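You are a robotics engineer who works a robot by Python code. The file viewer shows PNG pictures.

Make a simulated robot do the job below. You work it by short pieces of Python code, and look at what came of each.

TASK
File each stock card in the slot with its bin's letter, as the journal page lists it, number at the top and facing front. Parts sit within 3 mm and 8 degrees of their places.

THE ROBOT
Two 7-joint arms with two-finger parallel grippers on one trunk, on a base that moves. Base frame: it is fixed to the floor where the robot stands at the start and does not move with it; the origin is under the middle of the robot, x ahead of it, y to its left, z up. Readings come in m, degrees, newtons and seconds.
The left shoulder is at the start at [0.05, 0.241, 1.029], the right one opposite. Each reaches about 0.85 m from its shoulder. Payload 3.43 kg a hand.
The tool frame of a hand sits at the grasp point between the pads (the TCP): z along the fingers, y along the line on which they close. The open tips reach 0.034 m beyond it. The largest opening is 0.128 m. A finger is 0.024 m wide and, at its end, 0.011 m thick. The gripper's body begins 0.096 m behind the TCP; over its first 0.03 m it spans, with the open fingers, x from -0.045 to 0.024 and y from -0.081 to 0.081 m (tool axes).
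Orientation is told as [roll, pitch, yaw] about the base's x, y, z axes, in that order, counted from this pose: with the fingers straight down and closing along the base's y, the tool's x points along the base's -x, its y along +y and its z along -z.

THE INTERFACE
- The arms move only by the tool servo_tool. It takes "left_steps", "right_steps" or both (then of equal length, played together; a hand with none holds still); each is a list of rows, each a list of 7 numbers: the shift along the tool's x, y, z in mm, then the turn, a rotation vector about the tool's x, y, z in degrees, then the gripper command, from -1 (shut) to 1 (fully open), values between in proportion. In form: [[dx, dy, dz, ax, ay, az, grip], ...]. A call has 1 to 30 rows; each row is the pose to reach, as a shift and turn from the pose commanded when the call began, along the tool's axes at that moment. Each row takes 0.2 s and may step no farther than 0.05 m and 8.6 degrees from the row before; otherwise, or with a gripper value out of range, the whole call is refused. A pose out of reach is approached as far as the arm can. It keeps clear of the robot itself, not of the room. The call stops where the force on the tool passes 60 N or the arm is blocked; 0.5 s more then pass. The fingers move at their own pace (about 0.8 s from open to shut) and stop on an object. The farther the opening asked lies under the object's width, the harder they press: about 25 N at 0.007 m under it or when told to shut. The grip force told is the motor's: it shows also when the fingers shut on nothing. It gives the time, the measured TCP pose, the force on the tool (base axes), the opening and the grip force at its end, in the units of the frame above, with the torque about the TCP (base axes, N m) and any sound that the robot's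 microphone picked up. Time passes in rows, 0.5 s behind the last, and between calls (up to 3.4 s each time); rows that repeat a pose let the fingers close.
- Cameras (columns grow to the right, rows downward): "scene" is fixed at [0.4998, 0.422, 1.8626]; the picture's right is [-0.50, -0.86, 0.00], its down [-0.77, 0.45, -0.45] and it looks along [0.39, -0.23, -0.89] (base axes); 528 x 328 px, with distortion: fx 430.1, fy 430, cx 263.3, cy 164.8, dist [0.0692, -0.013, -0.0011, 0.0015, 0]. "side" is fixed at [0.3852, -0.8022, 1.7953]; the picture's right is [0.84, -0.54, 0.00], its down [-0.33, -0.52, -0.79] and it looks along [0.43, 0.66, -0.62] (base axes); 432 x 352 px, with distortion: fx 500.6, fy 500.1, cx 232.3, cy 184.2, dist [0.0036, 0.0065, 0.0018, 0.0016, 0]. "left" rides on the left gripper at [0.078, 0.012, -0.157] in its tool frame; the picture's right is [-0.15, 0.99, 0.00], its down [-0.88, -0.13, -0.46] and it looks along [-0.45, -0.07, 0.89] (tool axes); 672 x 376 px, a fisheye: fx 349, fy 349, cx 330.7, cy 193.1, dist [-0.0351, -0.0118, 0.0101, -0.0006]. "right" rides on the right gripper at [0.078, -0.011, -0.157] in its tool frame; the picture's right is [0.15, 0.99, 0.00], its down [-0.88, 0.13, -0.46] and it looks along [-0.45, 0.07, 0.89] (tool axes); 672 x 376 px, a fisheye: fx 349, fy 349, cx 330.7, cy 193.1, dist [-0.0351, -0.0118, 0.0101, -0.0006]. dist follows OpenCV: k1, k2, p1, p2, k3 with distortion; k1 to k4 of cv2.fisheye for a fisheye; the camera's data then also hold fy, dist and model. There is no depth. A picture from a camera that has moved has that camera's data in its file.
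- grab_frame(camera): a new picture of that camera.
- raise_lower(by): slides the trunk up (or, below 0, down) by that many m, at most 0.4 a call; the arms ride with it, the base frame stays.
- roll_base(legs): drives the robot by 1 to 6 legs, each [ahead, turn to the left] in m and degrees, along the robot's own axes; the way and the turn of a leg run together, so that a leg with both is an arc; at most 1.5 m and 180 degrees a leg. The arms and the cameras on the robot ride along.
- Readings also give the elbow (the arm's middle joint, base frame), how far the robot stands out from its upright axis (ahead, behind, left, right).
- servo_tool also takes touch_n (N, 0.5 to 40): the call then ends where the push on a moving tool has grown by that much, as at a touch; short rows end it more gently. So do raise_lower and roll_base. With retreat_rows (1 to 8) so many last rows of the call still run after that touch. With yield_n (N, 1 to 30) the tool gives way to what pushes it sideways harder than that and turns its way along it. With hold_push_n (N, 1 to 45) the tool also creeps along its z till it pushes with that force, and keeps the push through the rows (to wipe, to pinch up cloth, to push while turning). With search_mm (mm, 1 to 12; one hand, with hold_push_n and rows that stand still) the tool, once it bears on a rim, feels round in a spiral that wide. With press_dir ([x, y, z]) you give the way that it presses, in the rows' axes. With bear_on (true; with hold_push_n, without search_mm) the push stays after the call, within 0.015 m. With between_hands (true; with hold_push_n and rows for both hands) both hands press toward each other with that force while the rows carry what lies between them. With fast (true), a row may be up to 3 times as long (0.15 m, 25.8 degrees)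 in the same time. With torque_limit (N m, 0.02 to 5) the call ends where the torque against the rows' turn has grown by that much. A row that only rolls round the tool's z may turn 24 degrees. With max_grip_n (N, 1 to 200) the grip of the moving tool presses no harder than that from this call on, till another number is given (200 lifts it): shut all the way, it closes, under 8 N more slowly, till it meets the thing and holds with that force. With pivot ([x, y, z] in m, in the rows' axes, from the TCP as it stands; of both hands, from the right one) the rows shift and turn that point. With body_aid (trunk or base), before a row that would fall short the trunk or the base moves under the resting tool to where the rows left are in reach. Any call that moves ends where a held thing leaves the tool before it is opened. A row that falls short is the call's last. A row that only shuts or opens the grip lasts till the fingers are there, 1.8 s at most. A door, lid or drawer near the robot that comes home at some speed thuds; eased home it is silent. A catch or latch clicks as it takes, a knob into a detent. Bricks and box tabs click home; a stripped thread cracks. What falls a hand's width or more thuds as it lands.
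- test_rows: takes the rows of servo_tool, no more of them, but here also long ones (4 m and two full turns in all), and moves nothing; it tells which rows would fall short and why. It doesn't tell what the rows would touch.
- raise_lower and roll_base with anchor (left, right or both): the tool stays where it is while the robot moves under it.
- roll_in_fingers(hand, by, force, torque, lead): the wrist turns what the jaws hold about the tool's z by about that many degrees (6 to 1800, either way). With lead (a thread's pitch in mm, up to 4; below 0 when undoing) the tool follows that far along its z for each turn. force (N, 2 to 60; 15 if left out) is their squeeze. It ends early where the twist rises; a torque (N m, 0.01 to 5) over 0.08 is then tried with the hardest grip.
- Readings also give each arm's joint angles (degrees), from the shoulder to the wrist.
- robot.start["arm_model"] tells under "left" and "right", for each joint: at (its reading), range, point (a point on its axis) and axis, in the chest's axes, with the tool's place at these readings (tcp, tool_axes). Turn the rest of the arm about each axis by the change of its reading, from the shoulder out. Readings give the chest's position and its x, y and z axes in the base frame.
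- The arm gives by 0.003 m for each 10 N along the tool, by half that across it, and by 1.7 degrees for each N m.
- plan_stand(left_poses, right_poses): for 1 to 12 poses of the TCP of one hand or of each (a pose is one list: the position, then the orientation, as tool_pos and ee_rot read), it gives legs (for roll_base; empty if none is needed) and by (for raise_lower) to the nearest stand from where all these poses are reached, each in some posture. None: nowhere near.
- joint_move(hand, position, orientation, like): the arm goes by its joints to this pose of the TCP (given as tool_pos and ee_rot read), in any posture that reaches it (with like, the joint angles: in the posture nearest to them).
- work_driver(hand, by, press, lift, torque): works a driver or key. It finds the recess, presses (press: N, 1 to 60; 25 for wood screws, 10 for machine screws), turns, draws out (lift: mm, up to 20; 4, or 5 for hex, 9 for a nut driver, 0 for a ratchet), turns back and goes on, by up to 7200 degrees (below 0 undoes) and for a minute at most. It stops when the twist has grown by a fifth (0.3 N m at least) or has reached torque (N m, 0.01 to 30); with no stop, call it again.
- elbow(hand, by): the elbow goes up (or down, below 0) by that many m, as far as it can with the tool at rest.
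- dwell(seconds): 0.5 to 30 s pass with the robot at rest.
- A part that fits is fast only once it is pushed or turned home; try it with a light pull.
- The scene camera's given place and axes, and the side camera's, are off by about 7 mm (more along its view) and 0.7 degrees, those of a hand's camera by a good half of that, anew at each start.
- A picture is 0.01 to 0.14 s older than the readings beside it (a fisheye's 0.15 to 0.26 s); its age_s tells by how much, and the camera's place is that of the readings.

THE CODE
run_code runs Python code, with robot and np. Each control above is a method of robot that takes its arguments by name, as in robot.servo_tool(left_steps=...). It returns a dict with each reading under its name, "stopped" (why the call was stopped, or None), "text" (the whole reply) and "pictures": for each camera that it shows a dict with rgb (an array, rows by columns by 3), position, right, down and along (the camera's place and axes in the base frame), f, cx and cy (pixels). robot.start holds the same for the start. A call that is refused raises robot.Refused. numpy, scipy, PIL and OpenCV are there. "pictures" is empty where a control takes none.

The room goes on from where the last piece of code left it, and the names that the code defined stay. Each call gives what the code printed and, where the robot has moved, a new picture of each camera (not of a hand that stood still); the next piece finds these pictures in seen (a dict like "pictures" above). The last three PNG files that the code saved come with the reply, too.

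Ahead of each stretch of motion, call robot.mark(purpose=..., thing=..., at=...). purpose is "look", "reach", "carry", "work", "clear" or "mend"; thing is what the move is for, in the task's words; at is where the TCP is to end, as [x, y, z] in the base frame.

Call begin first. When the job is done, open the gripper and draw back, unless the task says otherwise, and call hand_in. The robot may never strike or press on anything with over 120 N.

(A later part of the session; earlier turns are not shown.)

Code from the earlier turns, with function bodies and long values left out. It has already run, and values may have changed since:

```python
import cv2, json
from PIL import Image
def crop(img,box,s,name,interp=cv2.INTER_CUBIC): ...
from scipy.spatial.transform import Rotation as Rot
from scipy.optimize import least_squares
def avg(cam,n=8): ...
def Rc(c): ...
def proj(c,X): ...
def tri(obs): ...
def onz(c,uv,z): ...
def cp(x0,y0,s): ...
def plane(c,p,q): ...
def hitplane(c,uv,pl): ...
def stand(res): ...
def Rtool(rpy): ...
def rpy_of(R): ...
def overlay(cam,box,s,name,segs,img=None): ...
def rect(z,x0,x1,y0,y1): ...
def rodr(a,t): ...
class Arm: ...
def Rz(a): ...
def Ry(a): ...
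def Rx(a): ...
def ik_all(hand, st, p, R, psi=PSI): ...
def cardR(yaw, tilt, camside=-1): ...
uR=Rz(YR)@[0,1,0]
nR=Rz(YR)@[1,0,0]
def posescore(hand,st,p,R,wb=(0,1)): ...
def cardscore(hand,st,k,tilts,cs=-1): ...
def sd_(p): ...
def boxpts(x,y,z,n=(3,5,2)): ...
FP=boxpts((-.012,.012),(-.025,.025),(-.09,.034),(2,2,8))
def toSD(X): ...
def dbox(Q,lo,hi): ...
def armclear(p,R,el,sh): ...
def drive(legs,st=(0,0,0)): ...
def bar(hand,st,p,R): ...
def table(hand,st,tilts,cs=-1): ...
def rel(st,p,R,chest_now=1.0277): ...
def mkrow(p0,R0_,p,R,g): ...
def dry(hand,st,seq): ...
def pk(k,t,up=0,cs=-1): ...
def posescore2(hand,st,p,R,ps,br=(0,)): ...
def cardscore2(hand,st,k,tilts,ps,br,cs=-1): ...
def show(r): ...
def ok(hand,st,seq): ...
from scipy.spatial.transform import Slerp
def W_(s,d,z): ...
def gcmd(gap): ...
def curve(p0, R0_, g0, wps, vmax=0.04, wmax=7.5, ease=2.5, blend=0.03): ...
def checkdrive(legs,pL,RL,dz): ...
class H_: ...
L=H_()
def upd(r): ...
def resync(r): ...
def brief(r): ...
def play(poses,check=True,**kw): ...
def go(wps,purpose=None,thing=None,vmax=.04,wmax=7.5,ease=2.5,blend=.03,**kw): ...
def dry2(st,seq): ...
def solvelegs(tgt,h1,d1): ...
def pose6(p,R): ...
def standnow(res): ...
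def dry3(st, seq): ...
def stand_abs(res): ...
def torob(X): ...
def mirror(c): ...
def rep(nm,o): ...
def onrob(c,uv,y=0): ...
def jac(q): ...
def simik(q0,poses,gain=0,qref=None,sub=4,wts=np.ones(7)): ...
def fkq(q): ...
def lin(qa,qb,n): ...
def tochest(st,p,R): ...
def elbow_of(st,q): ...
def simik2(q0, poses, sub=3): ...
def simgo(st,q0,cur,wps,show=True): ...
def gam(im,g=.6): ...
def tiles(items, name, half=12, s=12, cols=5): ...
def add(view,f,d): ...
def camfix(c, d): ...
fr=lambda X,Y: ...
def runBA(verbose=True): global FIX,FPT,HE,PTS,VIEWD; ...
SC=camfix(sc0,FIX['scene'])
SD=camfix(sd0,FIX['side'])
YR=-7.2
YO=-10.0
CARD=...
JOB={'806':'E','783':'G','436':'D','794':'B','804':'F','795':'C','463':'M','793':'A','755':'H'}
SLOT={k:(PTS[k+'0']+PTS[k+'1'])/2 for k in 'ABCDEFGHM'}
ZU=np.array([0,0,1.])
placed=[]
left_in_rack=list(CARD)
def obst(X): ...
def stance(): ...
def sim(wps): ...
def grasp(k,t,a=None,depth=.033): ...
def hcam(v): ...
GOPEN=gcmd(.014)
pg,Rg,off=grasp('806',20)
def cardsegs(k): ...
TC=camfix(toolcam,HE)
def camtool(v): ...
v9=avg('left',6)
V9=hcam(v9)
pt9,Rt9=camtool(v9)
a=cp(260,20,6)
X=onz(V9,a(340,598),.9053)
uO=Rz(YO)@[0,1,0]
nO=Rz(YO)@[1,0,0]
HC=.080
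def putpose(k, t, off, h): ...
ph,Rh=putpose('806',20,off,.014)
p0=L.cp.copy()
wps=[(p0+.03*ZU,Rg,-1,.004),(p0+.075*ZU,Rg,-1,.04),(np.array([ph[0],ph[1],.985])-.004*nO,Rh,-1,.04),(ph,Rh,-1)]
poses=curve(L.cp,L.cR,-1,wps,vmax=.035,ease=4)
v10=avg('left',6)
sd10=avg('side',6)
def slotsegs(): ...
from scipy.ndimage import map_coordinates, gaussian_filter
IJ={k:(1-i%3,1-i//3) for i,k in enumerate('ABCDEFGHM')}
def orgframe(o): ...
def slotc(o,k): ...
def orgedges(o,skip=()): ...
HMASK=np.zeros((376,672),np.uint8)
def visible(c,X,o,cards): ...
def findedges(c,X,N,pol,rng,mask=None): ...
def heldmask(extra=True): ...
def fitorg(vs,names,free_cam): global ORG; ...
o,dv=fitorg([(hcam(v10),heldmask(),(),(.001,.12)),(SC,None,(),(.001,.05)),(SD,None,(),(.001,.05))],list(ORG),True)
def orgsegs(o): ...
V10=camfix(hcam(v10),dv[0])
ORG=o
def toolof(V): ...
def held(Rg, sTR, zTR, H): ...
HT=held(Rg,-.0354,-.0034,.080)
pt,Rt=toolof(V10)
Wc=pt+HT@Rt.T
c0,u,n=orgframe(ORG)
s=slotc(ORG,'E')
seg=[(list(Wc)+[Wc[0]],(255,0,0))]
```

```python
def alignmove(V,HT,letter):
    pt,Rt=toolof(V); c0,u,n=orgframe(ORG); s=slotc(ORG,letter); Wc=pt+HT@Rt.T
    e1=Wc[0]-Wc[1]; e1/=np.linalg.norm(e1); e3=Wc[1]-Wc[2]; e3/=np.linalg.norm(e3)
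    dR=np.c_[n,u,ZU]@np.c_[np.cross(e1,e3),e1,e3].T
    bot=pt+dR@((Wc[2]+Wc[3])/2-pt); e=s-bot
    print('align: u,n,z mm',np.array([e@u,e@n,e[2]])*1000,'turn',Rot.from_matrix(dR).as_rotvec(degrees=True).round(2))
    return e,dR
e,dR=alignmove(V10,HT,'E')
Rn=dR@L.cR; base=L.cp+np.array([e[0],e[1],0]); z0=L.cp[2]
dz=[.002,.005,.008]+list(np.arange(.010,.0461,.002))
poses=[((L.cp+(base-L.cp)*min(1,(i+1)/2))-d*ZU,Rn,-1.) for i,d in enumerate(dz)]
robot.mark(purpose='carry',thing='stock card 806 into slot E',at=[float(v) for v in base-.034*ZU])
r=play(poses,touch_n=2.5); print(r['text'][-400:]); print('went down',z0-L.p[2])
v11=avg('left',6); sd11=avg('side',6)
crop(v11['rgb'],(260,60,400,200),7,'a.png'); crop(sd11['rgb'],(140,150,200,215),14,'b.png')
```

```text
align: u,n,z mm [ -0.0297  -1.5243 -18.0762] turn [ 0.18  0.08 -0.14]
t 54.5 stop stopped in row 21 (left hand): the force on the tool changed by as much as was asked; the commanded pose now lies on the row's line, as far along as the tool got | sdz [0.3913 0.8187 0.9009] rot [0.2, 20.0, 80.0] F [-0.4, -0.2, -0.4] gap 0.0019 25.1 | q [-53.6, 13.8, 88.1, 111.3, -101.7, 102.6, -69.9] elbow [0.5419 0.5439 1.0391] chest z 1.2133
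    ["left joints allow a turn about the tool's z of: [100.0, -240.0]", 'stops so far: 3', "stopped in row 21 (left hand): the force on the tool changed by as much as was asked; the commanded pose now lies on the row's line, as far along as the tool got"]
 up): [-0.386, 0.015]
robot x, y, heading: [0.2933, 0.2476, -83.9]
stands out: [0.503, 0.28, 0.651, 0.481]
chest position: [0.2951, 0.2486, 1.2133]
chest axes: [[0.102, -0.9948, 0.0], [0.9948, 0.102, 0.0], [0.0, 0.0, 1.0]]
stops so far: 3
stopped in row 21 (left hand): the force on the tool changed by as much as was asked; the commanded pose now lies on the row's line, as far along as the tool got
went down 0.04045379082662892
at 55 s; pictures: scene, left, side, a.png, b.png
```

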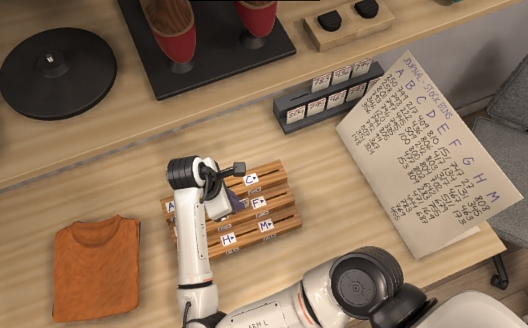

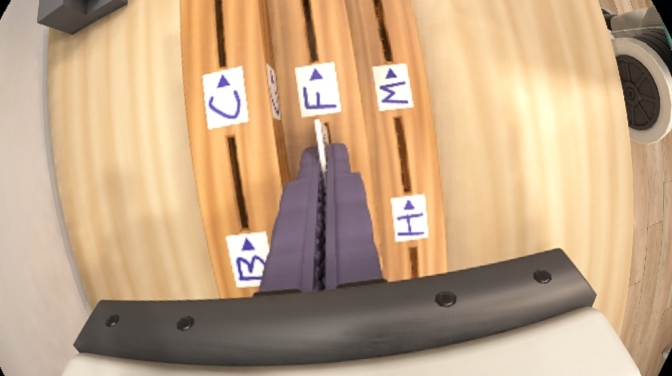

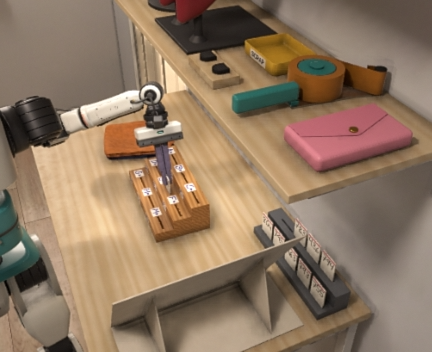

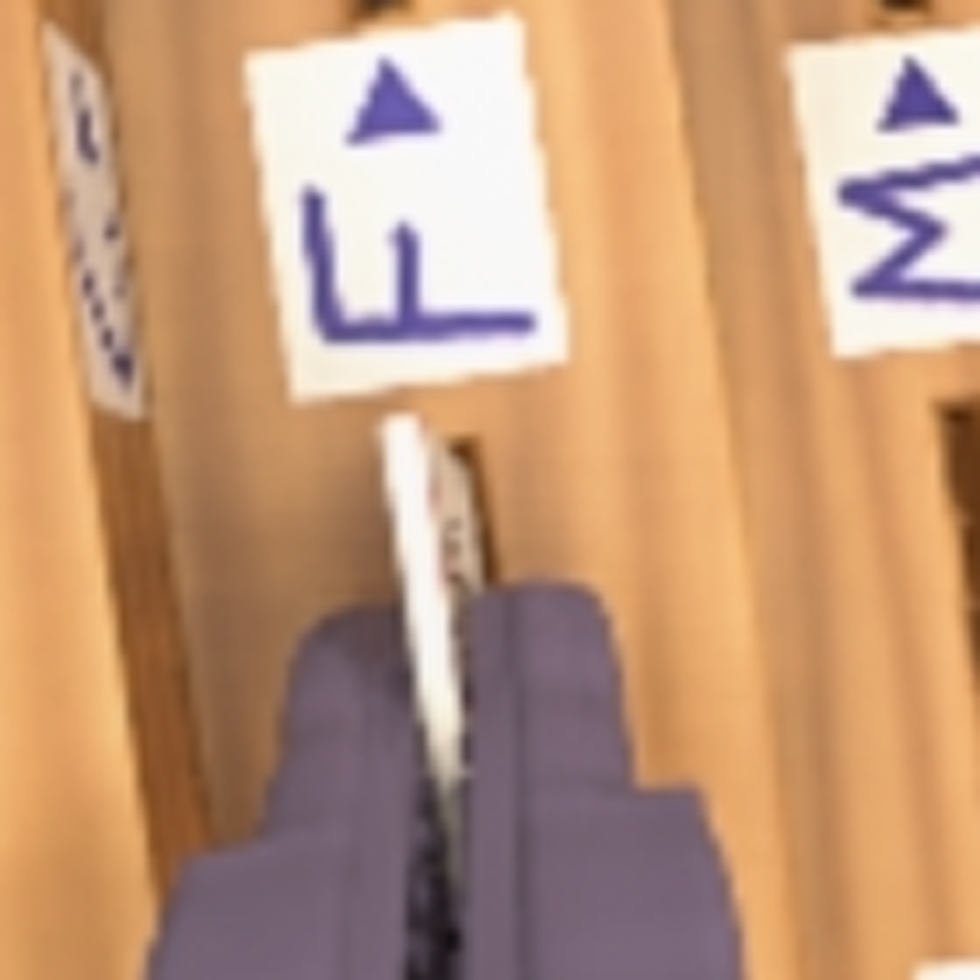

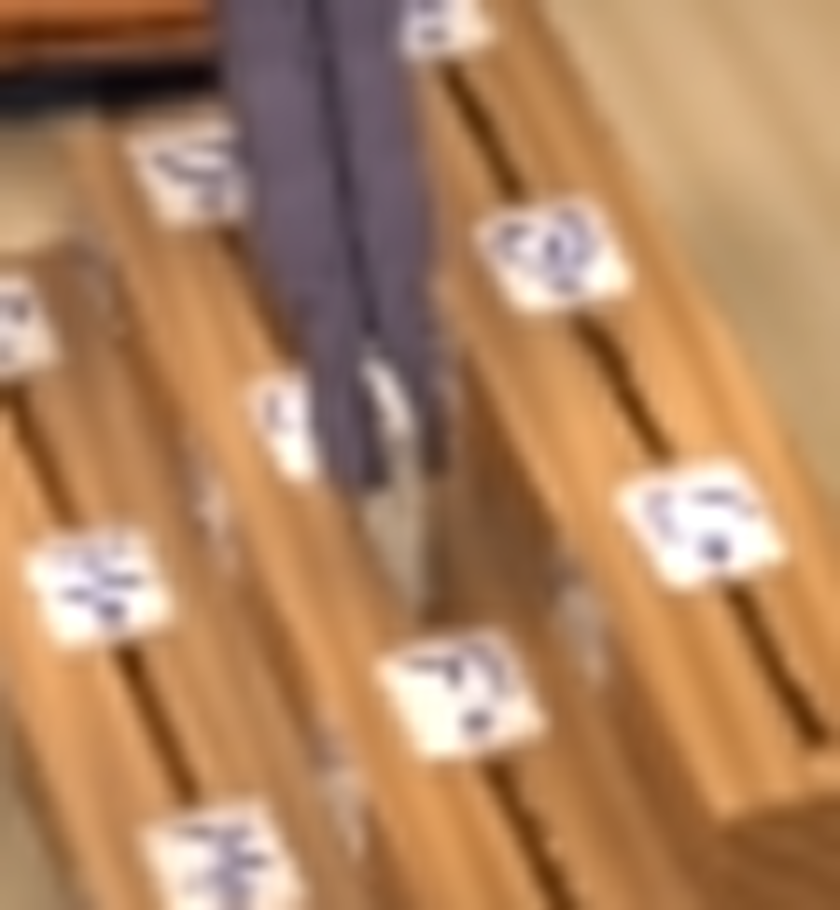

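```python
o,dv=fitorg([(hcam(v10),heldmask(),(),(.001,.12)),(hcam(v11),heldmask(),('E',),(.001,.12)),(SC,None,(),(.001,.03)),(SD,None,(),(.001,.03))],list(ORG),True)
print({k:round(float(v),4) for k,v in o.items()}); print(dv[:,:3]*1000,np.degrees(dv[:,3:]))
ORG=o
for v,d in ((v10,dv[0]),(v11,dv[1])):
    V=camfix(hcam(v),d); print(sd_(toolof(V)[0])); alignmove(V,HT,'E')
SLOT={k:slotc(ORG,k) for k in IJ}; YO=ORG['yaw']; uO=Rz(YO)@[0,1,0]; nO=Rz(YO)@[1,0,0]
CARD.update({'783':(.0327,1.0672,.9053)})
TILT={'806':20,'783':30,'436':35,'794':45,'804':25,'795':25,'463':30,'793':40,'755':50}
def release(k):
    robot.mark(purpose='clear',thing=f'stock card {k}',at=[float(v) for v in L.cp+.05*ZU])
    r=play([(L.cp,L.cR,GOPEN)]); placed.append(JOB[k]); return r
def tohover(k,extra=.046,**kw):
    pg,Rg,off=grasp(k,TILT[k],**kw); ph=pg+extra*ZU; p0=L.cp.copy()
    zt=max(.985,ph[2]+.005); mid=W_(max(.17,ph@uR+.07),ph@nR-.035,0)
    wps=[(p0+.045*ZU,L.cR,GOPEN,.01),(np.array([p0[0],p0[1],zt]),L.cR,GOPEN,.04),(mid+max(zt-.01,ph[2]+.02)*ZU,Rg,GOPEN,.06),(ph,Rg,GOPEN)]
    return wps,pg,Rg,off
wps,pg,Rg,off=tohover('783'); sim(wps)
```

```text
edges [234, 219, 428, 430] rms 0.9
{'x': 0.8625, 'y': 0.2774, 'z': 0.8429, 'yaw': -10.229, 'ps': 0.1003, 'pd': 0.0541, 'h': 0.0299, 'L': 0.0562, 'W': 0.005, 'lo': 0.0481, 'la': 0.0348, 'lb': 0.0267}
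[[ 1.0216  0.9269 -4.7825]
 [-0.1509 -0.2296  0.7539]
 [ 0.1187 -0.2503 -0.1874]
 [ 0.6115  0.7847  0.3385]] [[ 0.015  -0.0036 -0.074 ]
 [-0.112   0.0002  0.0043]
 [ 0.0038  0.0026  0.0052]
 [-0.0276  0.0102  0.0003]]
[0.3918 0.8229 0.9437]
align: u,n,z mm [ -0.1389  -1.5927 -17.3243] turn [ 0.18  0.05 -0.15]
[0.3915 0.821  0.9006]
align: u,n,z mm [ 0.2347  0.2738 25.7046] turn [-0.16 -0.14 -0.21]
[-46. 100.  13.  46. -31.  58. -69.] el [0.3059 0.8169 1.2406] z 1.039 1.241 err 0.0002 {'shelf': (-0.002, 'upper'), 'wall': (0.012, 'hand')}
at 55 s; pictures: none, as the robot has not moved
```

```python
r1=robot.grab_frame(camera='left'); print(r1['text'], r1['pictures']['left']['age_s'])
v11b=avg('left',6); print('diff to v11',np.abs(v11b['rgbf']-v11['rgbf']).mean(), v11b['position'],v11['position'])
def fitpose(v,cards,mask=None,pri=(.003,.3)):
    o,dv=fitorg([(hcam(v),heldmask() if mask is None else mask,cards,pri)],[],True); return camfix(hcam(v),dv[0])
for v in (v11,v11b):
    V=fitpose(v,('E',)); print(sd_(toolof(V)[0]),sd_(camtool(v)[0])); alignmove(V,HT,'E')
p0=L.cp.copy()
for t in (30,40,45):
  pg,Rg,off=grasp('783',t); ph=pg+.046*ZU
  for zt,ms,tm in ((.96,.17,t),(.96,.25,t),(.96,.17,t+12),(.96,.25,t+15)):
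    wps=[(p0+.04*ZU,L.cR,GOPEN,.01),(np.array([p0[0],p0[1],zt]),L.cR,GOPEN,.04),(W_(ms,1.0,zt),cardR(YR,tm),GOPEN,.08),(ph,Rg,GOPEN)]
    print(t,zt,ms,tm,end=' '); sim(wps)
```

```text
taken 0.244
diff to v11 5.358948447877969 [0.8492 0.2679 1.0756] [0.8492 0.2679 1.0756]
edges [219] rms 1.47
[0.3914 0.8211 0.9006] [0.3913 0.8208 0.9014]
align: u,n,z mm [ 0.3011  0.2469 25.7352] turn [-0.21 -0.15 -0.21]
edges [219] rms 1.47
[0.3914 0.8211 0.9006] [0.3913 0.8208 0.9014]
align: u,n,z mm [ 0.2912  0.2448 25.7403] turn [-0.2  -0.15 -0.21]
30 0.96 0.17 30 [ 20.  79. -10.  46. -80.  73. -58.] el [0.321  0.8125 1.1608] z 1.039 1.171 err 0.0001 {'wall': (0.012, 'hand')}
30 0.96 0.25 30 [ 20.  79. -11.  46. -79.  73. -58.] el [0.3212 0.8127 1.1618] z 1.039 1.171 err 0.0002 {'wall': (0.012, 'hand')}
30 0.96 0.17 42 [ 19.  76.  -1.  46. -87.  77. -57.] el [0.3171 0.8103 1.1478] z 1.039 1.151 err 0.0 {'wall': (0.012, 'hand')}
30 0.96 0.25 45 [ 19.  76.  -2.  46. -86.  76. -58.] el [0.3178 0.8107 1.1496] z 1.039 1.153 err 0.0 {'wall': (0.012, 'hand')}
40 0.96 0.17 40 [  2.  71.  22.  48. -85.  74. -63.] el [0.3368 0.8006 1.1203] z 1.039 1.12 err 0.0 {'wall': (0.012, 'hand')}
40 0.96 0.25 40 [  2.  71.  21.  48. -84.  74. -63.] el [0.3376 0.801  1.1219] z 1.039 1.122 err 0.0 {'wall': (0.012, 'hand')}
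40 0.96 0.17 52 [  5.  69.  24.  48. -90.  76. -63.] el [0.3321 0.7987 1.1125] z 1.03 1.113 err 0.0 {'wall': (0.012, 'hand')}
40 0.96 0.25 55 [  4.  70.  24.  48. -89.  76. -63.] el [0.333  0.7991 1.1139] z 1.031 1.114 err 0.0 {'wall': (0.012, 'hand')}
45 0.96 0.17 45 [  1.  67.  30.  49. -87.  75. -66.] el [0.3382 0.7935 1.1009] z 1.039 1.101 err 0.0 {'wall': (0.012, 'hand')}
45 0.96 0.25 45 [  1.  67.  30.  49. -87.  75. -66.] el [0.339  0.7938 1.102 ] z 1.039 1.102 err 0.0 {'wall': (0.012, 'hand')}
45 0.96 0.17 57 [  3.  66.  32.  49. -91.  77. -66.] el [0.334  0.792  1.0956] z 1.02 1.096 err 0.0 {'wall': (0.012, 'hand')}
45 0.96 0.25 60 [  3.  66.  31.  49. -90.  77. -66.] el [0.3348 0.7923 1.0966] z 1.024 1.097 err 0.0 {'wall': (0.012, 'hand')}
at 55 s; pictures: none, as the robot has not moved
```

```python
def resplot(V,cards,name,box=(170,0,470,290),s=4,mask=None):
    X,N,pol=orgedges(ORG,cards); q,nn,good=findedges(V,X,N,pol,2,heldmask() if mask is None else mask); good&=visible(V,X,ORG,cards)
    u0=proj(V,X); e=np.sum((q-u0)*nn,1); x0,y0,x1,y1=box
    c=cv2.resize(np.ascontiguousarray(V['rgb'][y0:y1,x0:x1]),None,fx=s,fy=s,interpolation=cv2.INTER_CUBIC)
    for p,n_,ee in zip(u0[good],nn[good],e[good]):
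        a=(p-[x0,y0]+.5)*s; b=a+n_*ee*s*6; cv2.circle(c,tuple(np.int32(a)),2,(0,255,0),-1); cv2.line(c,tuple(np.int32(a)),tuple(np.int32(b)),(255,0,0),1)
    Image.fromarray(c).save(name); print('mean outward: slots',e[good&(pol>0)].mean().round(2),'labels',e[good&(pol<0)].mean().round(2),'sd',e[good].std().round(2))
resplot(fitpose(v11b,('E',)),('E',),'a.png'); resplot(fitpose(v10,()),(),'b.png')
```

```text
edges [219] rms 1.47
mean outward: slots 0.14 labels -0.08 sd 0.6
edges [234] rms 1.26
mean outward: slots 0.13 labels -0.0 sd 0.5
at 55 s; pictures: a.png, b.png
```

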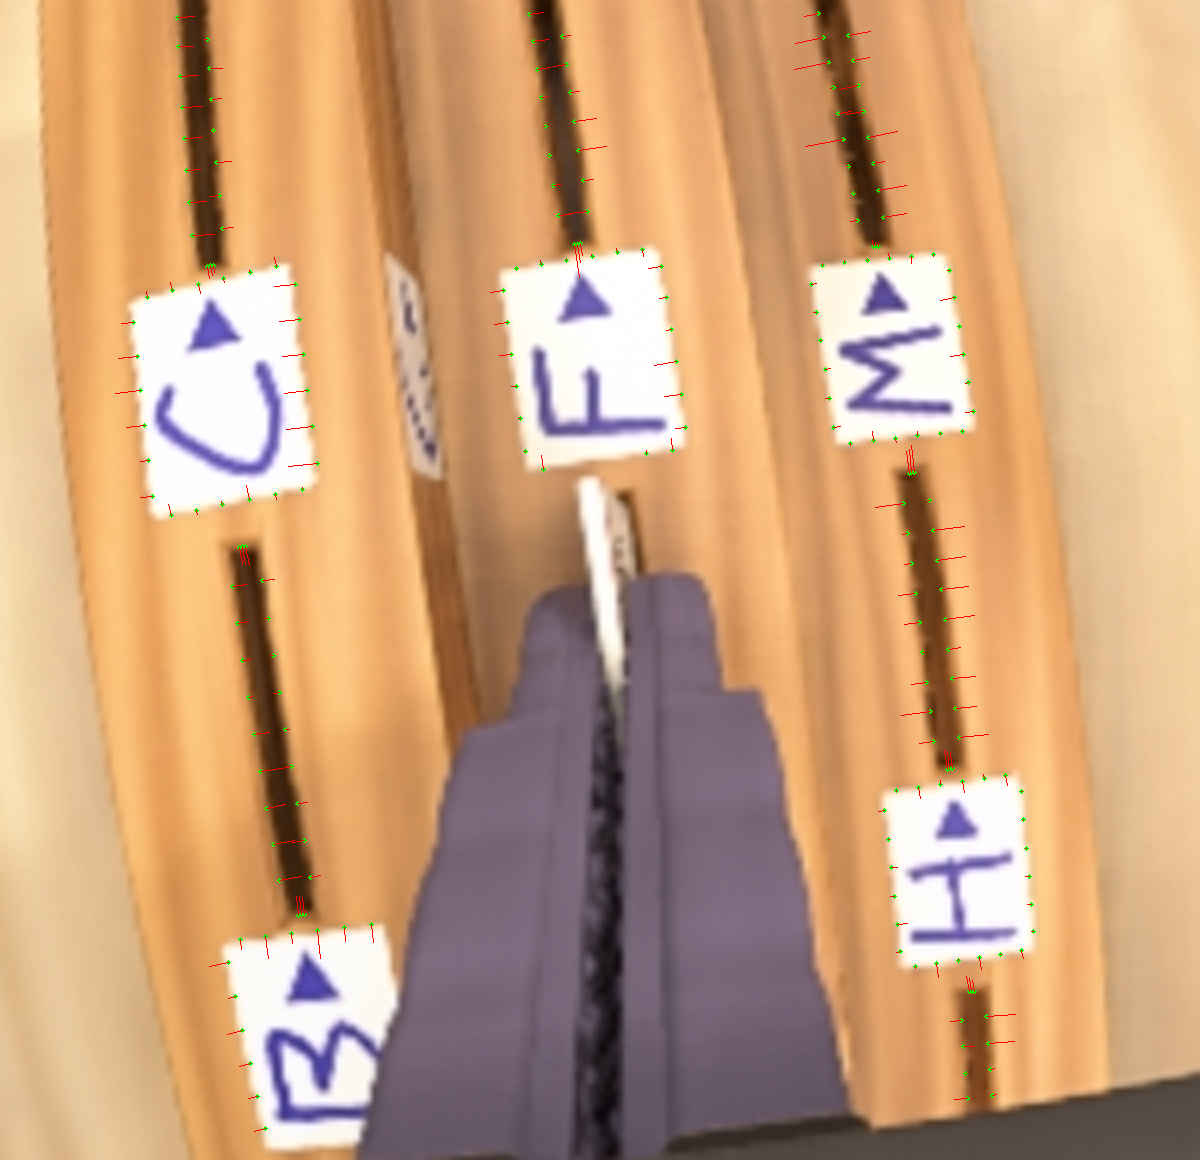

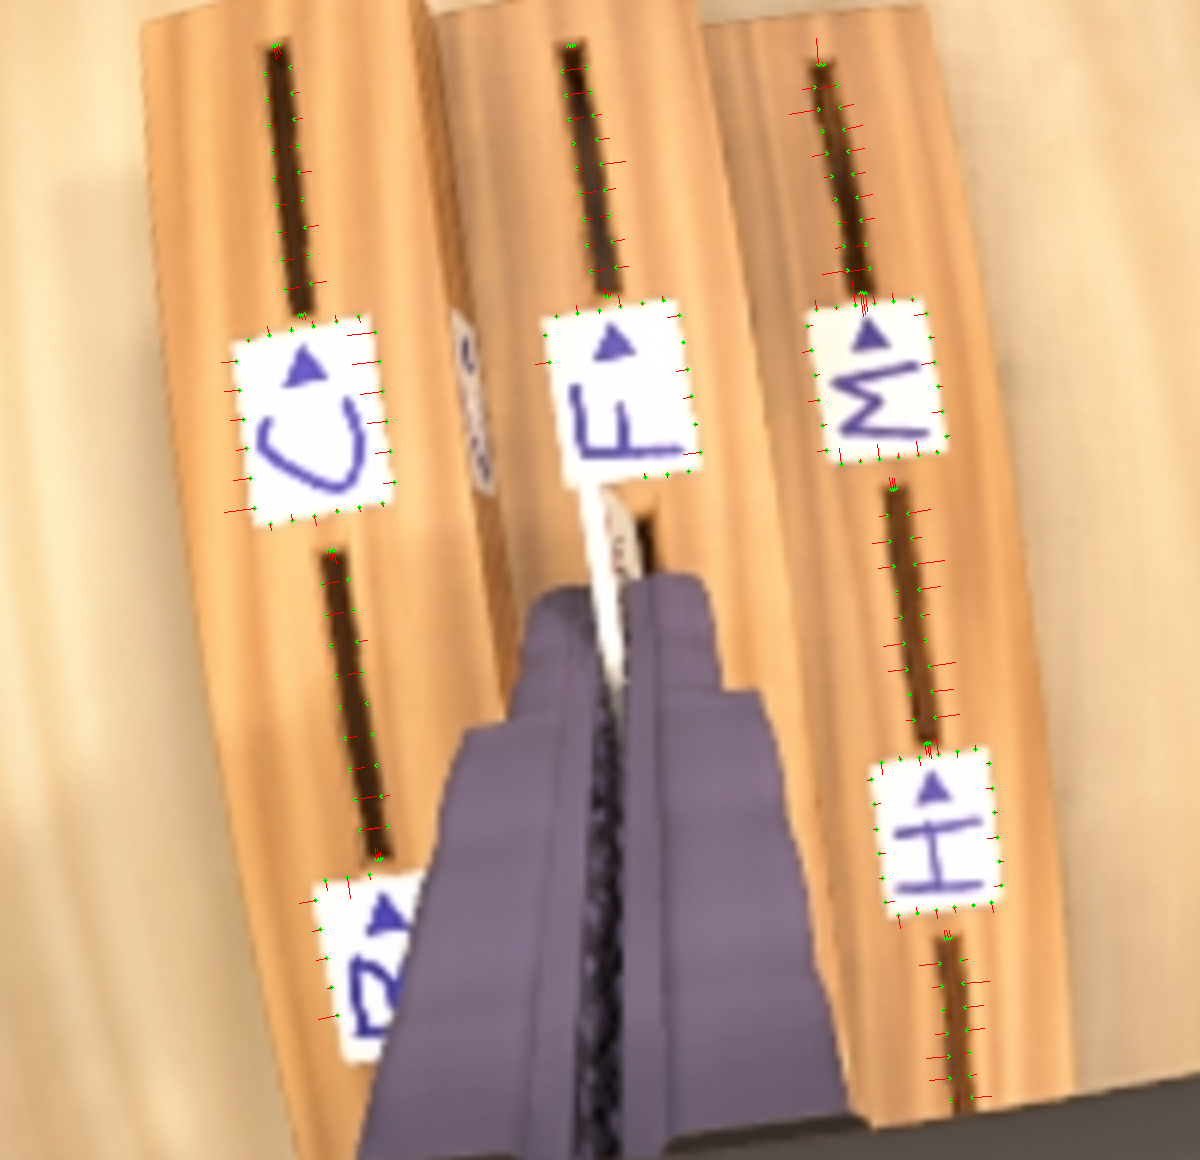

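```python
ORG.update(ln=0.0003,lz=0.0005)
def orgedges(o,skip=()):
    c,u,n=orgframe(o); Pn=[];Nn=[];pol=[]
    for k in IJ:
        s=slotc(o,k)
        for cen,a,b,sg in ((s,o['L']/2,o['W']/2,1),(s+u*o['lo']+n*o['ln']+ZU*o['lz'],o['la']/2,o['lb']/2,-1)):
            if sg==1 and k in skip: continue
            for t in np.linspace(-.8,.8,9 if sg==1 else 6):
                for e in (-1,1): Pn.append(cen+u*a*t+n*b*e); Nn.append(n*e); pol.append(sg)
            for t in (np.array([-.2,0,.2]) if sg==1 else np.linspace(-.8,.8,6)):
                for e in (-1,1): Pn.append(cen+n*b*t+u*a*e); Nn.append(u*e); pol.append(sg)
    return np.array(Pn),np.array(Nn),np.array(pol)
o,dv=fitorg([(hcam(v10),heldmask(),(),(.002,.12)),(hcam(v11b),heldmask(),('E',),(.0007,.1)),(SC,None,(),(.001,.03)),(SD,None,(),(.001,.03))],list(ORG),True)
print({k:round(float(v),4) for k,v in o.items()}); print(dv[:,:3]*1000,np.degrees(dv[:,3:]))
TILT.update({'783':40,'436':42,'794':48,'804':30,'795':30,'463':35})
def tohover(k,extra=.046,zt=.96,**kw):
    pg,Rg,off=grasp(k,TILT[k],**kw); ph=pg+extra*ZU; p0=L.cp.copy(); zt=max(zt,p0[2]+.045)
    wps=[(p0+.038*ZU,L.cR,GOPEN,.01),(np.array([p0[0],p0[1],zt]),L.cR,GOPEN,.04),(W_(max(.17,ph@uR+.06),ph@nR-.05,max(zt,ph[2]+.004)),Rg,GOPEN,.08),(ph,Rg,GOPEN)]
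    return wps,pg,Rg,off
r=release('806')
wps,pg,Rg,off=tohover('783'); sim(wps)
r=go(wps,'reach','stock card 783',ease=3)
```

```text
edges [233, 222, 428, 432] rms 0.77
{'x': 0.8622, 'y': 0.2777, 'z': 0.8429, 'yaw': -10.1739, 'ps': 0.1002, 'pd': 0.0541, 'h': 0.03, 'L': 0.056, 'W': 0.0051, 'lo': 0.0481, 'la': 0.0347, 'lb': 0.0265, 'ln': 0.0003, 'lz': 0.0018}
[[ 1.2192  0.8861 -5.1355]
 [ 0.0977 -0.054   0.1608]
 [-0.0848 -0.2528 -0.1903]
 [ 0.3505  0.3776  0.2308]] [[-0.063  -0.0091 -0.0972]
 [-0.159  -0.0259 -0.0238]
 [ 0.0027 -0.0002  0.0087]
 [-0.0127  0.0053  0.0012]]
t 55.3 stop None | sdz [0.3913 0.8187 0.9009] rot [0.2, 20.0, 80.0] F [-0.2, 0.5, 0.3] gap 0.014 0.2 | q [-53.5, 13.8, 88.1, 111.3, -101.7, 102.6, -69.9] elbow [0.5419 0.5439 1.0391] chest z 1.2133
    ["left joints allow a turn about the tool's z of: [100.0, -240.0]", 'stops so far: 3']
[  2.  71.  21.  48. -84.  74. -63.] el [0.3374 0.8009 1.1214] z 1.039 1.121 err 0.0 {'wall': (0.012, 'hand')}
t 58.7 stop None | sdz [0.0467 1.0679 0.9514] rot [0.0, 39.9, 82.7] F [0.8, -0.2, -0.1] gap 0.014 0.2 | q [1.2, 71.3, 21.9, 48.0, -84.0, 74.0, -63.5] elbow [0.3343 0.7976 1.1223] chest z 1.2137
    ["left joints allow a turn about the tool's z of: [110.0, -240.0]", 'stops so far: 3']
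at 59 s; pictures: scene, left, side
```

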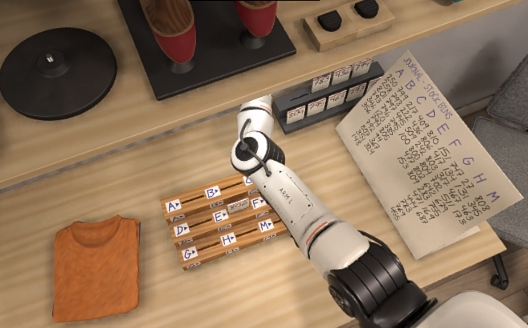

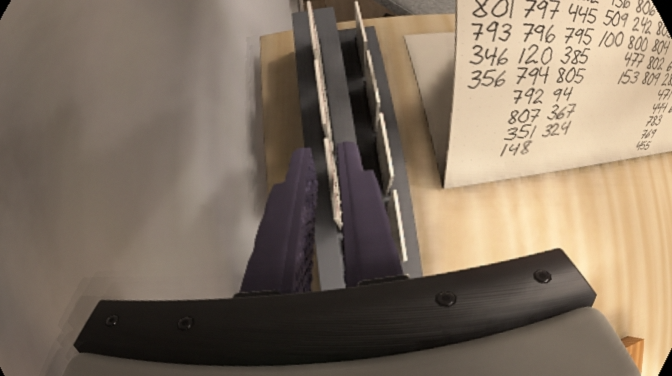

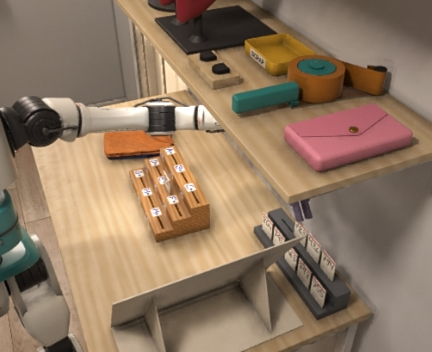

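```python
ORG=o; SLOT={k:slotc(ORG,k) for k in IJ}; YO=ORG['yaw']; uO=Rz(YO)@[0,1,0]; nO=Rz(YO)@[1,0,0]
sl=seen['left']; v12=avg('left',6); print('pose data',sd_(camtool(v12)[0]),rpy_of(camtool(v12)[1]).round(2),'seen',sd_(camtool(sl)[0]),'cmd',sd_(L.cp))
from skimage.registration import phase_cross_correlation
```

```text
pose data [0.0471 1.0683 0.9513] [ 0.15 39.94 82.75] seen [0.0471 1.0683 0.9513] cmd [0.0468 1.0672 0.9521]
Traceback (most recent call last):
  File "code52", line 4, in <module>
    from skimage.registration import phase_cross_correlation
ModuleNotFoundError: No module named 'skimage'
at 59 s; pictures: none, as the robot has not moved
```

```python
overlay(hcam(v12),(290,0,420,270),5,'a.png',sum([cardsegs(k) for k in left_in_rack],[]))
def placedsegs(h=.0543): return [([SLOT[k]+uO*.027,SLOT[k]+uO*.027+h*ZU,SLOT[k]-uO*.027+h*ZU,SLOT[k]-uO*.027],(0,255,0)) for k in placed]
s_=camfix(avg('scene',6),FIX['scene']); d_=camfix(avg('side',6),FIX['side'])
overlay(s_,(205,185,270,230),14,'b.png',placedsegs()); overlay(d_,(145,160,190,205),16,'c.png',placedsegs())
```

```text
at 59 s; pictures: a.png, b.png, c.png
```

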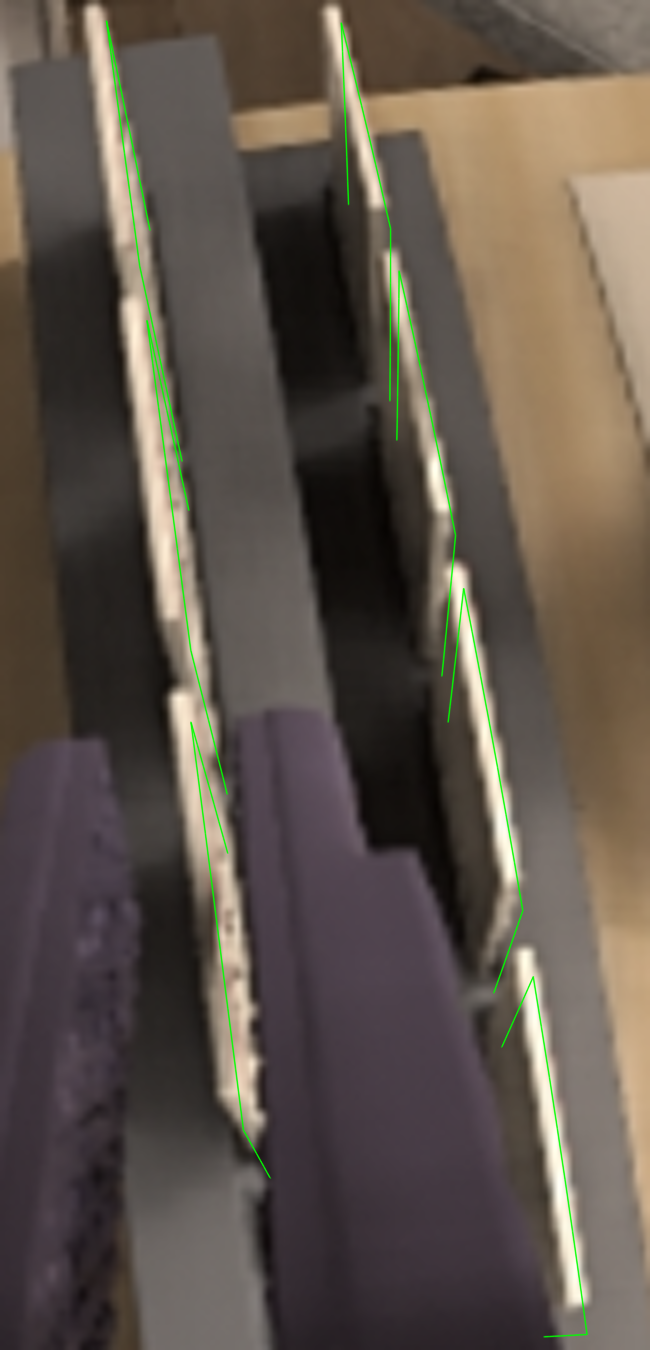

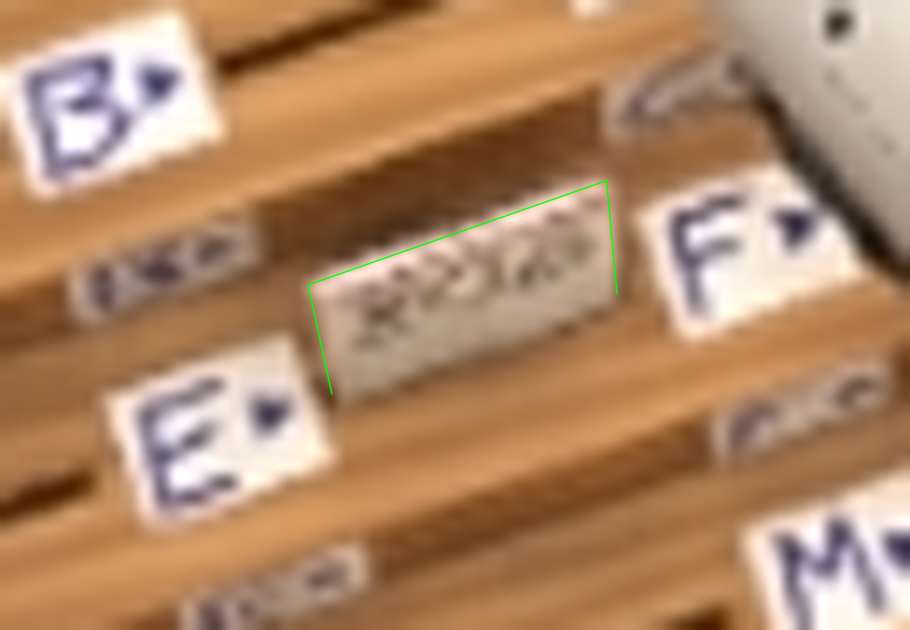

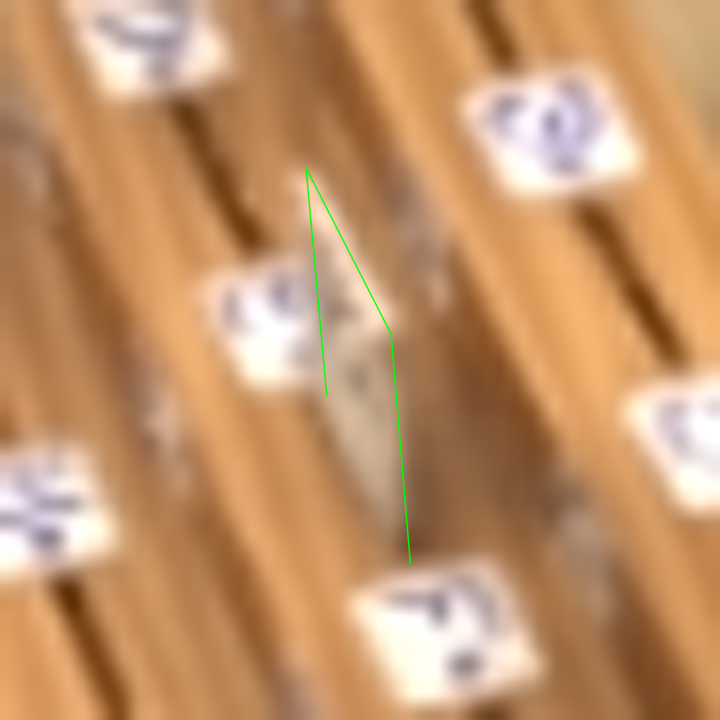

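```python
_curve=curve
def curve(p0,R0_,g0,wps,vmax=.04,wmax=7.5,ease=2.5,blend=.03,soft=False):
    ps=_curve(p0,R0_,g0,wps,vmax,wmax,ease,blend)
    if soft and len(ps)>2:
        # ease out to nothing, so that the picture at the end shows the final pose
        (pa,Ra,ga),(pb,Rb,gb)=ps[-2],ps[-1]; sl=Slerp([0,1],Rot.from_matrix([Ra,Rb]))
        ps=ps[:-1]+[(pa+(pb-pa)*f,sl([f])[0].as_matrix(),gb) for f in (.8,.98)]+[ps[-1]]
    return ps
def go(wps,purpose=None,thing=None,vmax=.04,wmax=7.5,ease=2.5,blend=.03,soft=False,**kw):
    if purpose: robot.mark(purpose=purpose,thing=thing,at=[float(v) for v in wps[-1][0]])
    return play(curve(L.cp,L.cR,L.g,wps,vmax,wmax,ease,blend,soft),**kw)
def grip(k,pg,Rg):
    robot.mark(purpose='reach',thing=f'stock card {k}',at=[float(v) for v in pg])
    r=play(curve(L.cp,L.cR,L.g,[(pg,Rg,GOPEN)],vmax=.02))
    if r and not r['stopped']: r=play([(L.cp,L.cR,-1.0)]); left_in_rack.remove(k)
    return r
r=grip('783',pg-.0005*nR,Rg)
v13=avg('left',6); print(sd_(camtool(v13)[0]),rpy_of(camtool(v13)[1]).round(2),'cmd',sd_(L.cp))
overlay(hcam(v13),(280,0,430,290),4.5,'a.png',sum([cardsegs(k) for k in left_in_rack+['783']],[]))
crop(v13['rgb'],(280,0,410,160),8,'b.png')
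```

```text
t 60.0 stop None | sdz [0.0475 1.0653 0.9051] rot [-0.1, 39.9, 82.7] F [-0.4, 0.3, 0.5] gap 0.014 0.1 | q [5.0, 67.7, 17.4, 43.4, -84.5, 71.0, -68.7] elbow [0.3245 0.7958 1.1045] chest z 1.2136
    ["left joints allow a turn about the tool's z of: [100.0, -240.0]", 'stops so far: 3']
t 60.8 stop None | sdz [0.0472 1.0658 0.9062] rot [0.0, 39.9, 82.7] F [-0.5, 0.1, 0.5] gap 0.002 25.3 | q [4.9, 67.8, 17.4, 43.5, -84.4, 71.1, -68.6] elbow [0.3245 0.7958 1.1045] chest z 1.2136
    ["left joints allow a turn about the tool's z of: [100.0, -240.0]", 'stops so far: 3']
[0.0473 1.0674 0.9055] [ 0.03 39.96 82.64] cmd [0.0468 1.0667 0.9061]
at 61 s; pictures: scene, left, side, a.png, b.png
```

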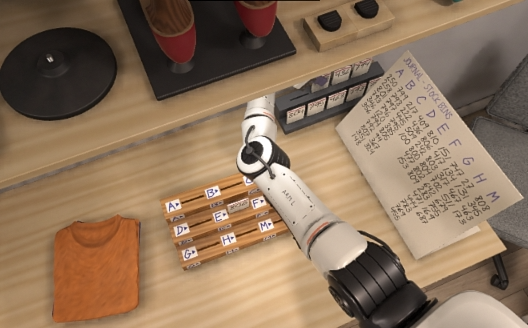

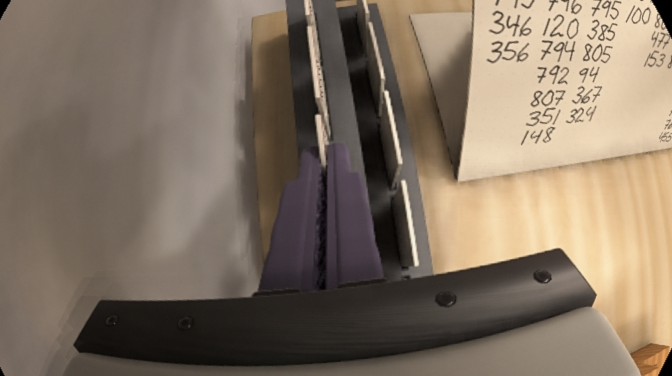

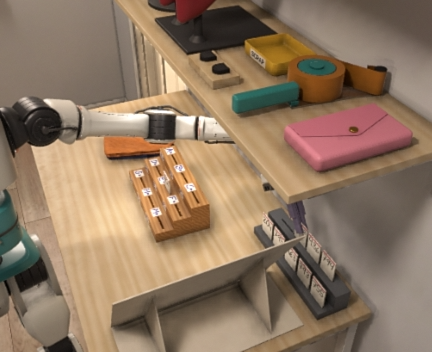

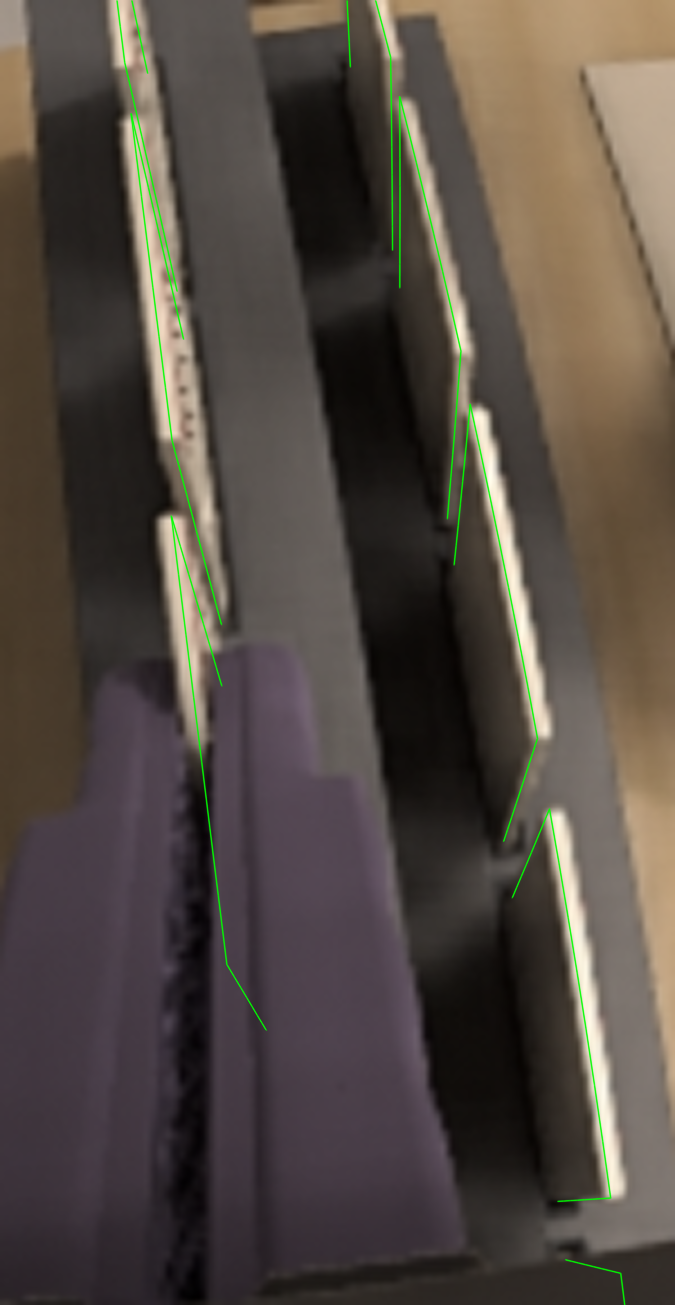

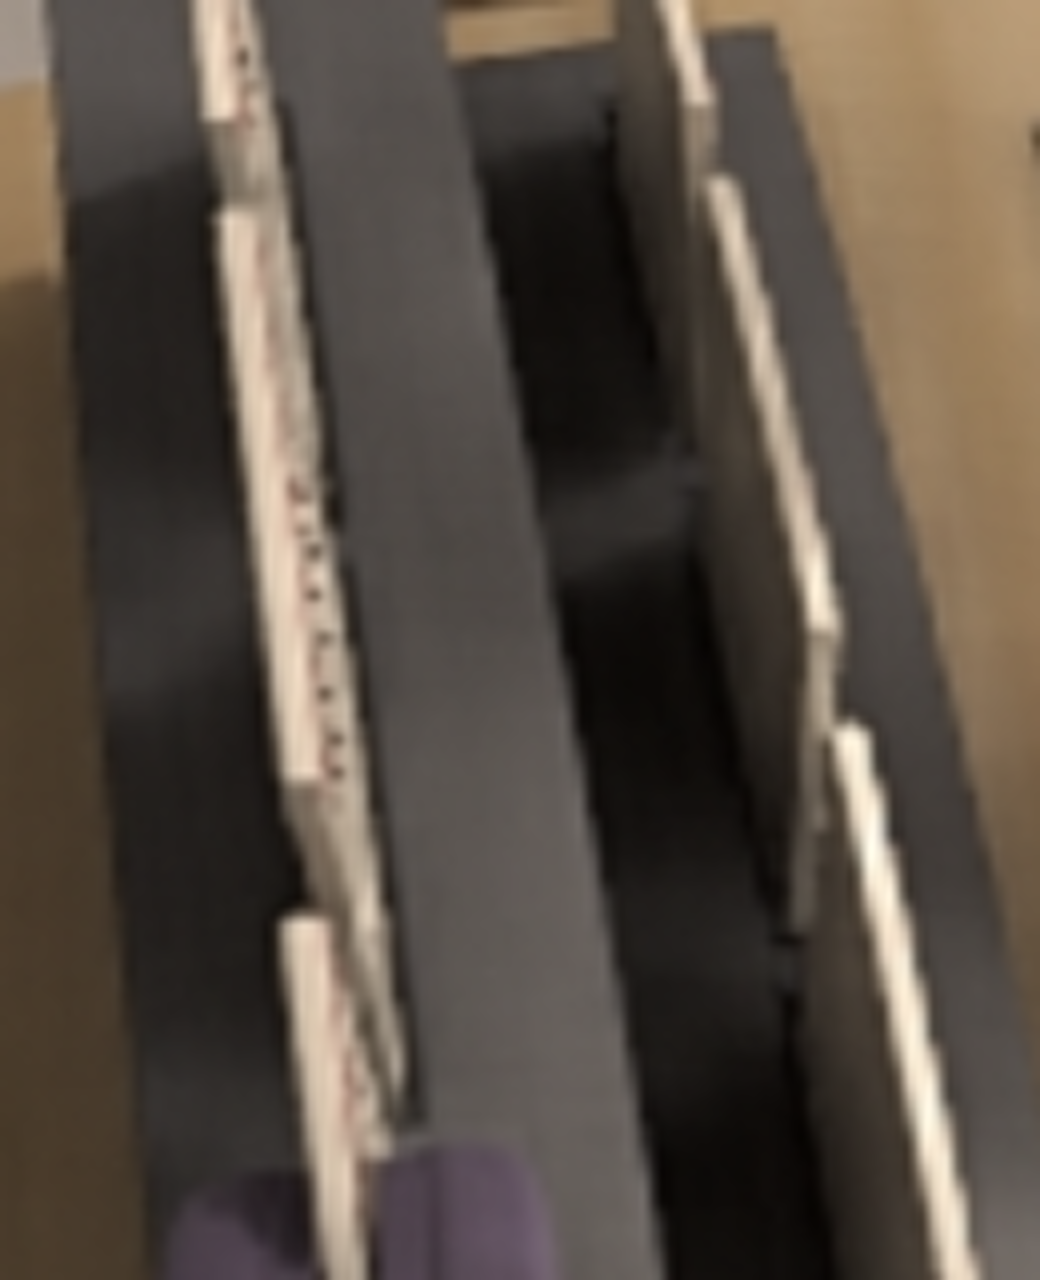

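```python
def inhand(v,k,uv=None):
    V=hcam(v); pt,Rt=camtool(v); zt=CARD[k][2]
    if uv is None:
        # the held card's top right corner: end of the bright top edge
        c=W_(*CARD[k]); u0=proj(V,c-uR*.027); u1=proj(V,c-uR*.020); dirn=(u0-u1)/np.linalg.norm(u0-u1)
        ln=proj(TC,np.array([Rt.T@(c-uR*x-pt)*[1,0,1] for x in (.027,.020)])); u0=ln[0]; ts=np.arange(-6,6.01,.2); nrm=np.array([-dirn[1],dirn[0]])
        pr=np.mean([map_coordinates(v['rgbf'].mean(2),(u0+nrm*o+dirn*ts[:,None]).T[::-1],order=3) for o in (-.7,0,.7)],0)
        g=pr[:-5]-pr[5:]; i=np.argmax(g); uv=u0+dirn*(ts[i]+.5); print('corner px',uv.round(1),'model',u0.round(1),'contrast',g[i].round())
    X=onz(V,uv,zt); s,d,z=sd_(X-pt); print('TR from tool: s,d,z',s,d,z,'centre',s+.027)
    Rg_=cardR(YR,0); pts=np.array([(s+.054,z),(s,z),(s,z-HC),(s+.054,z-HC)]); H=(pts[:,:1]*uR+pts[:,1:]*ZU)@Rt; H[:,1]=0
    return H,np.array([-(s+.027),-z])
def cardclear(poses,H):
    e=np.vstack([np.linspace(H[2],H[3],7),np.linspace(H[1],H[2],5),np.linspace(H[0],H[3],5)]); out={}
    for p,R,g in poses:
        for k,v in obst(p+np.vstack([e,FP])@R.T).items(): out.setdefault(k,[]).append(round(float(v.min())*1000))
    for k in ('org','cards','rack','page'): 
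        if k in out: print('  ',k,out[k])
def carry(k,H,off,run=True,zt=None,via=None,hov=.010):
    t=TILT[k]; ph,Rh=putpose(k,t,off,hov); p0=L.cp.copy(); Rg=L.cR
    if zt is None: zt=.985
    wps=[(p0+.026*ZU,Rg,-1,.004)]+(via if via is not None else [(np.array([p0[0],p0[1],zt]),Rg,-1,.04)])+[(np.array([ph[0],ph[1],max(zt,ph[2]+.02)]),Rh,-1,.04),(ph,Rh,-1)]
    sim(wps); poses=curve(L.cp,L.cR,-1,wps,vmax=.038,ease=3.5,soft=True); cardclear(poses,H)
    if run:
        robot.mark(purpose='carry',thing=f'stock card {k} to slot {JOB[k]}',at=[float(v) for v in ph]); return play(poses)
HT,off=inhand(v13,'783'); carry('783',HT,off,run=False,zt=.995)
```

```text
corner px [317.4 114.2] model [317.4 114.1] contrast 86.0
TR from tool: s,d,z -0.0415 -0.0001 -0.0002 centre -0.014500000000000002
[-56.   6. 100.  87. -85. 110. -99.] el [0.5503 0.5005 1.0436] z 1.027 1.133 err 0.0 {'wall': (0.012, 'hand')}
   org [206, 214, 228, 229, 196, 160, 125, 93, 66, 50, 41, 40, 40, 40, 40, 46, 58, 61, 29, 13, 13, 10, 9, 8]
   cards [10, 10, 10, 20, 54, 52, 56, 67, 83, 109, 119, 85, 57, 36, 16, 10, 26, 57, 67, 61, 61, 61, 61, 61]
   rack [-13, 3, 30, 64, 71, 75, 84, 97, 112, 133, 155, 182, 212, 243, 277, 311, 346, 376, 379, 375, 373, 373, 373, 373]
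   page [89, 94, 102, 109, 112, 122, 140, 164, 190, 217, 244, 271, 299, 328, 356, 386, 415, 441, 441, 437, 435, 434, 434, 434]
at 61 s; pictures: none, as the robot has not moved
```

```python
r=carry('783',HT,off,zt=.995)
def hoverlook(k,HT,box=(170,0,470,290)):
    v=avg('left',6); V=fitpose(v,tuple(placed),pri=(.002,.2)); pt,Rt=toolof(V)
    print('tool by fit',sd_(pt),rpy_of(Rt).round(2),'by data',sd_(camtool(v)[0]),rpy_of(camtool(v)[1]).round(2),'cmd',sd_(L.cp))
    e,dR=alignmove(V,HT,JOB[k]); Wc=pt+HT@Rt.T
    overlay(V,box,4,'a.png',orgsegs(ORG)[:9]+[(list(Wc)+[Wc[0]],(255,0,0))]+placedsegs())
    u=proj(TC,HT[1]); tiles([(v['rgb'],u,'TR')],'b.png',14,12,1)
    return v,V,e,dR
v14,V14,e,dR=hoverlook('783',HT)
```

```text
[-56.   6. 100.  87. -85. 110. -99.] el [0.5503 0.5005 1.0436] z 1.027 1.133 err 0.0 {'wall': (0.012, 'hand')}
   org [206, 214, 228, 229, 196, 160, 125, 93, 66, 50, 41, 40, 40, 40, 40, 46, 58, 61, 29, 13, 13, 10, 9, 8]
   cards [10, 10, 10, 20, 54, 52, 56, 67, 83, 109, 119, 85, 57, 36, 16, 10, 26, 57, 67, 61, 61, 61, 61, 61]
   rack [-13, 3, 30, 64, 71, 75, 84, 97, 112, 133, 155, 182, 212, 243, 277, 311, 346, 376, 379, 375, 373, 373, 373, 373]
   page [89, 94, 102, 109, 112, 122, 140, 164, 190, 217, 244, 271, 299, 328, 356, 386, 415, 441, 441, 437, 435, 434, 434, 434]
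t 65.7 stop None | sdz [0.501  0.7737 0.904 ] rot [-0.3, 39.7, 79.7] F [-0.1, 0.5, -0.5] gap 0.002 25.5 | q [-56.4, 6.0, 99.5, 86.1, -84.9, 109.2, -99.5] elbow [0.5481 0.5023 1.0489] chest z 1.215
    ["left joints allow a turn about the tool's z of: [70.0, -270.0]", 'stops so far: 3']
edges [251] rms 0.86
tool by fit [0.5023 0.7753 0.9044] [-0.35 39.82 79.47] by data [0.5015 0.776  0.9026] [-0.2  39.73 79.76] cmd [0.501  0.7725 0.9031]
align: u,n,z mm [ -1.5181  -2.6971 -11.2335] turn [-0.09  0.29  0.14]
at 66 s; pictures: scene, left, side, a.png, b.png
```

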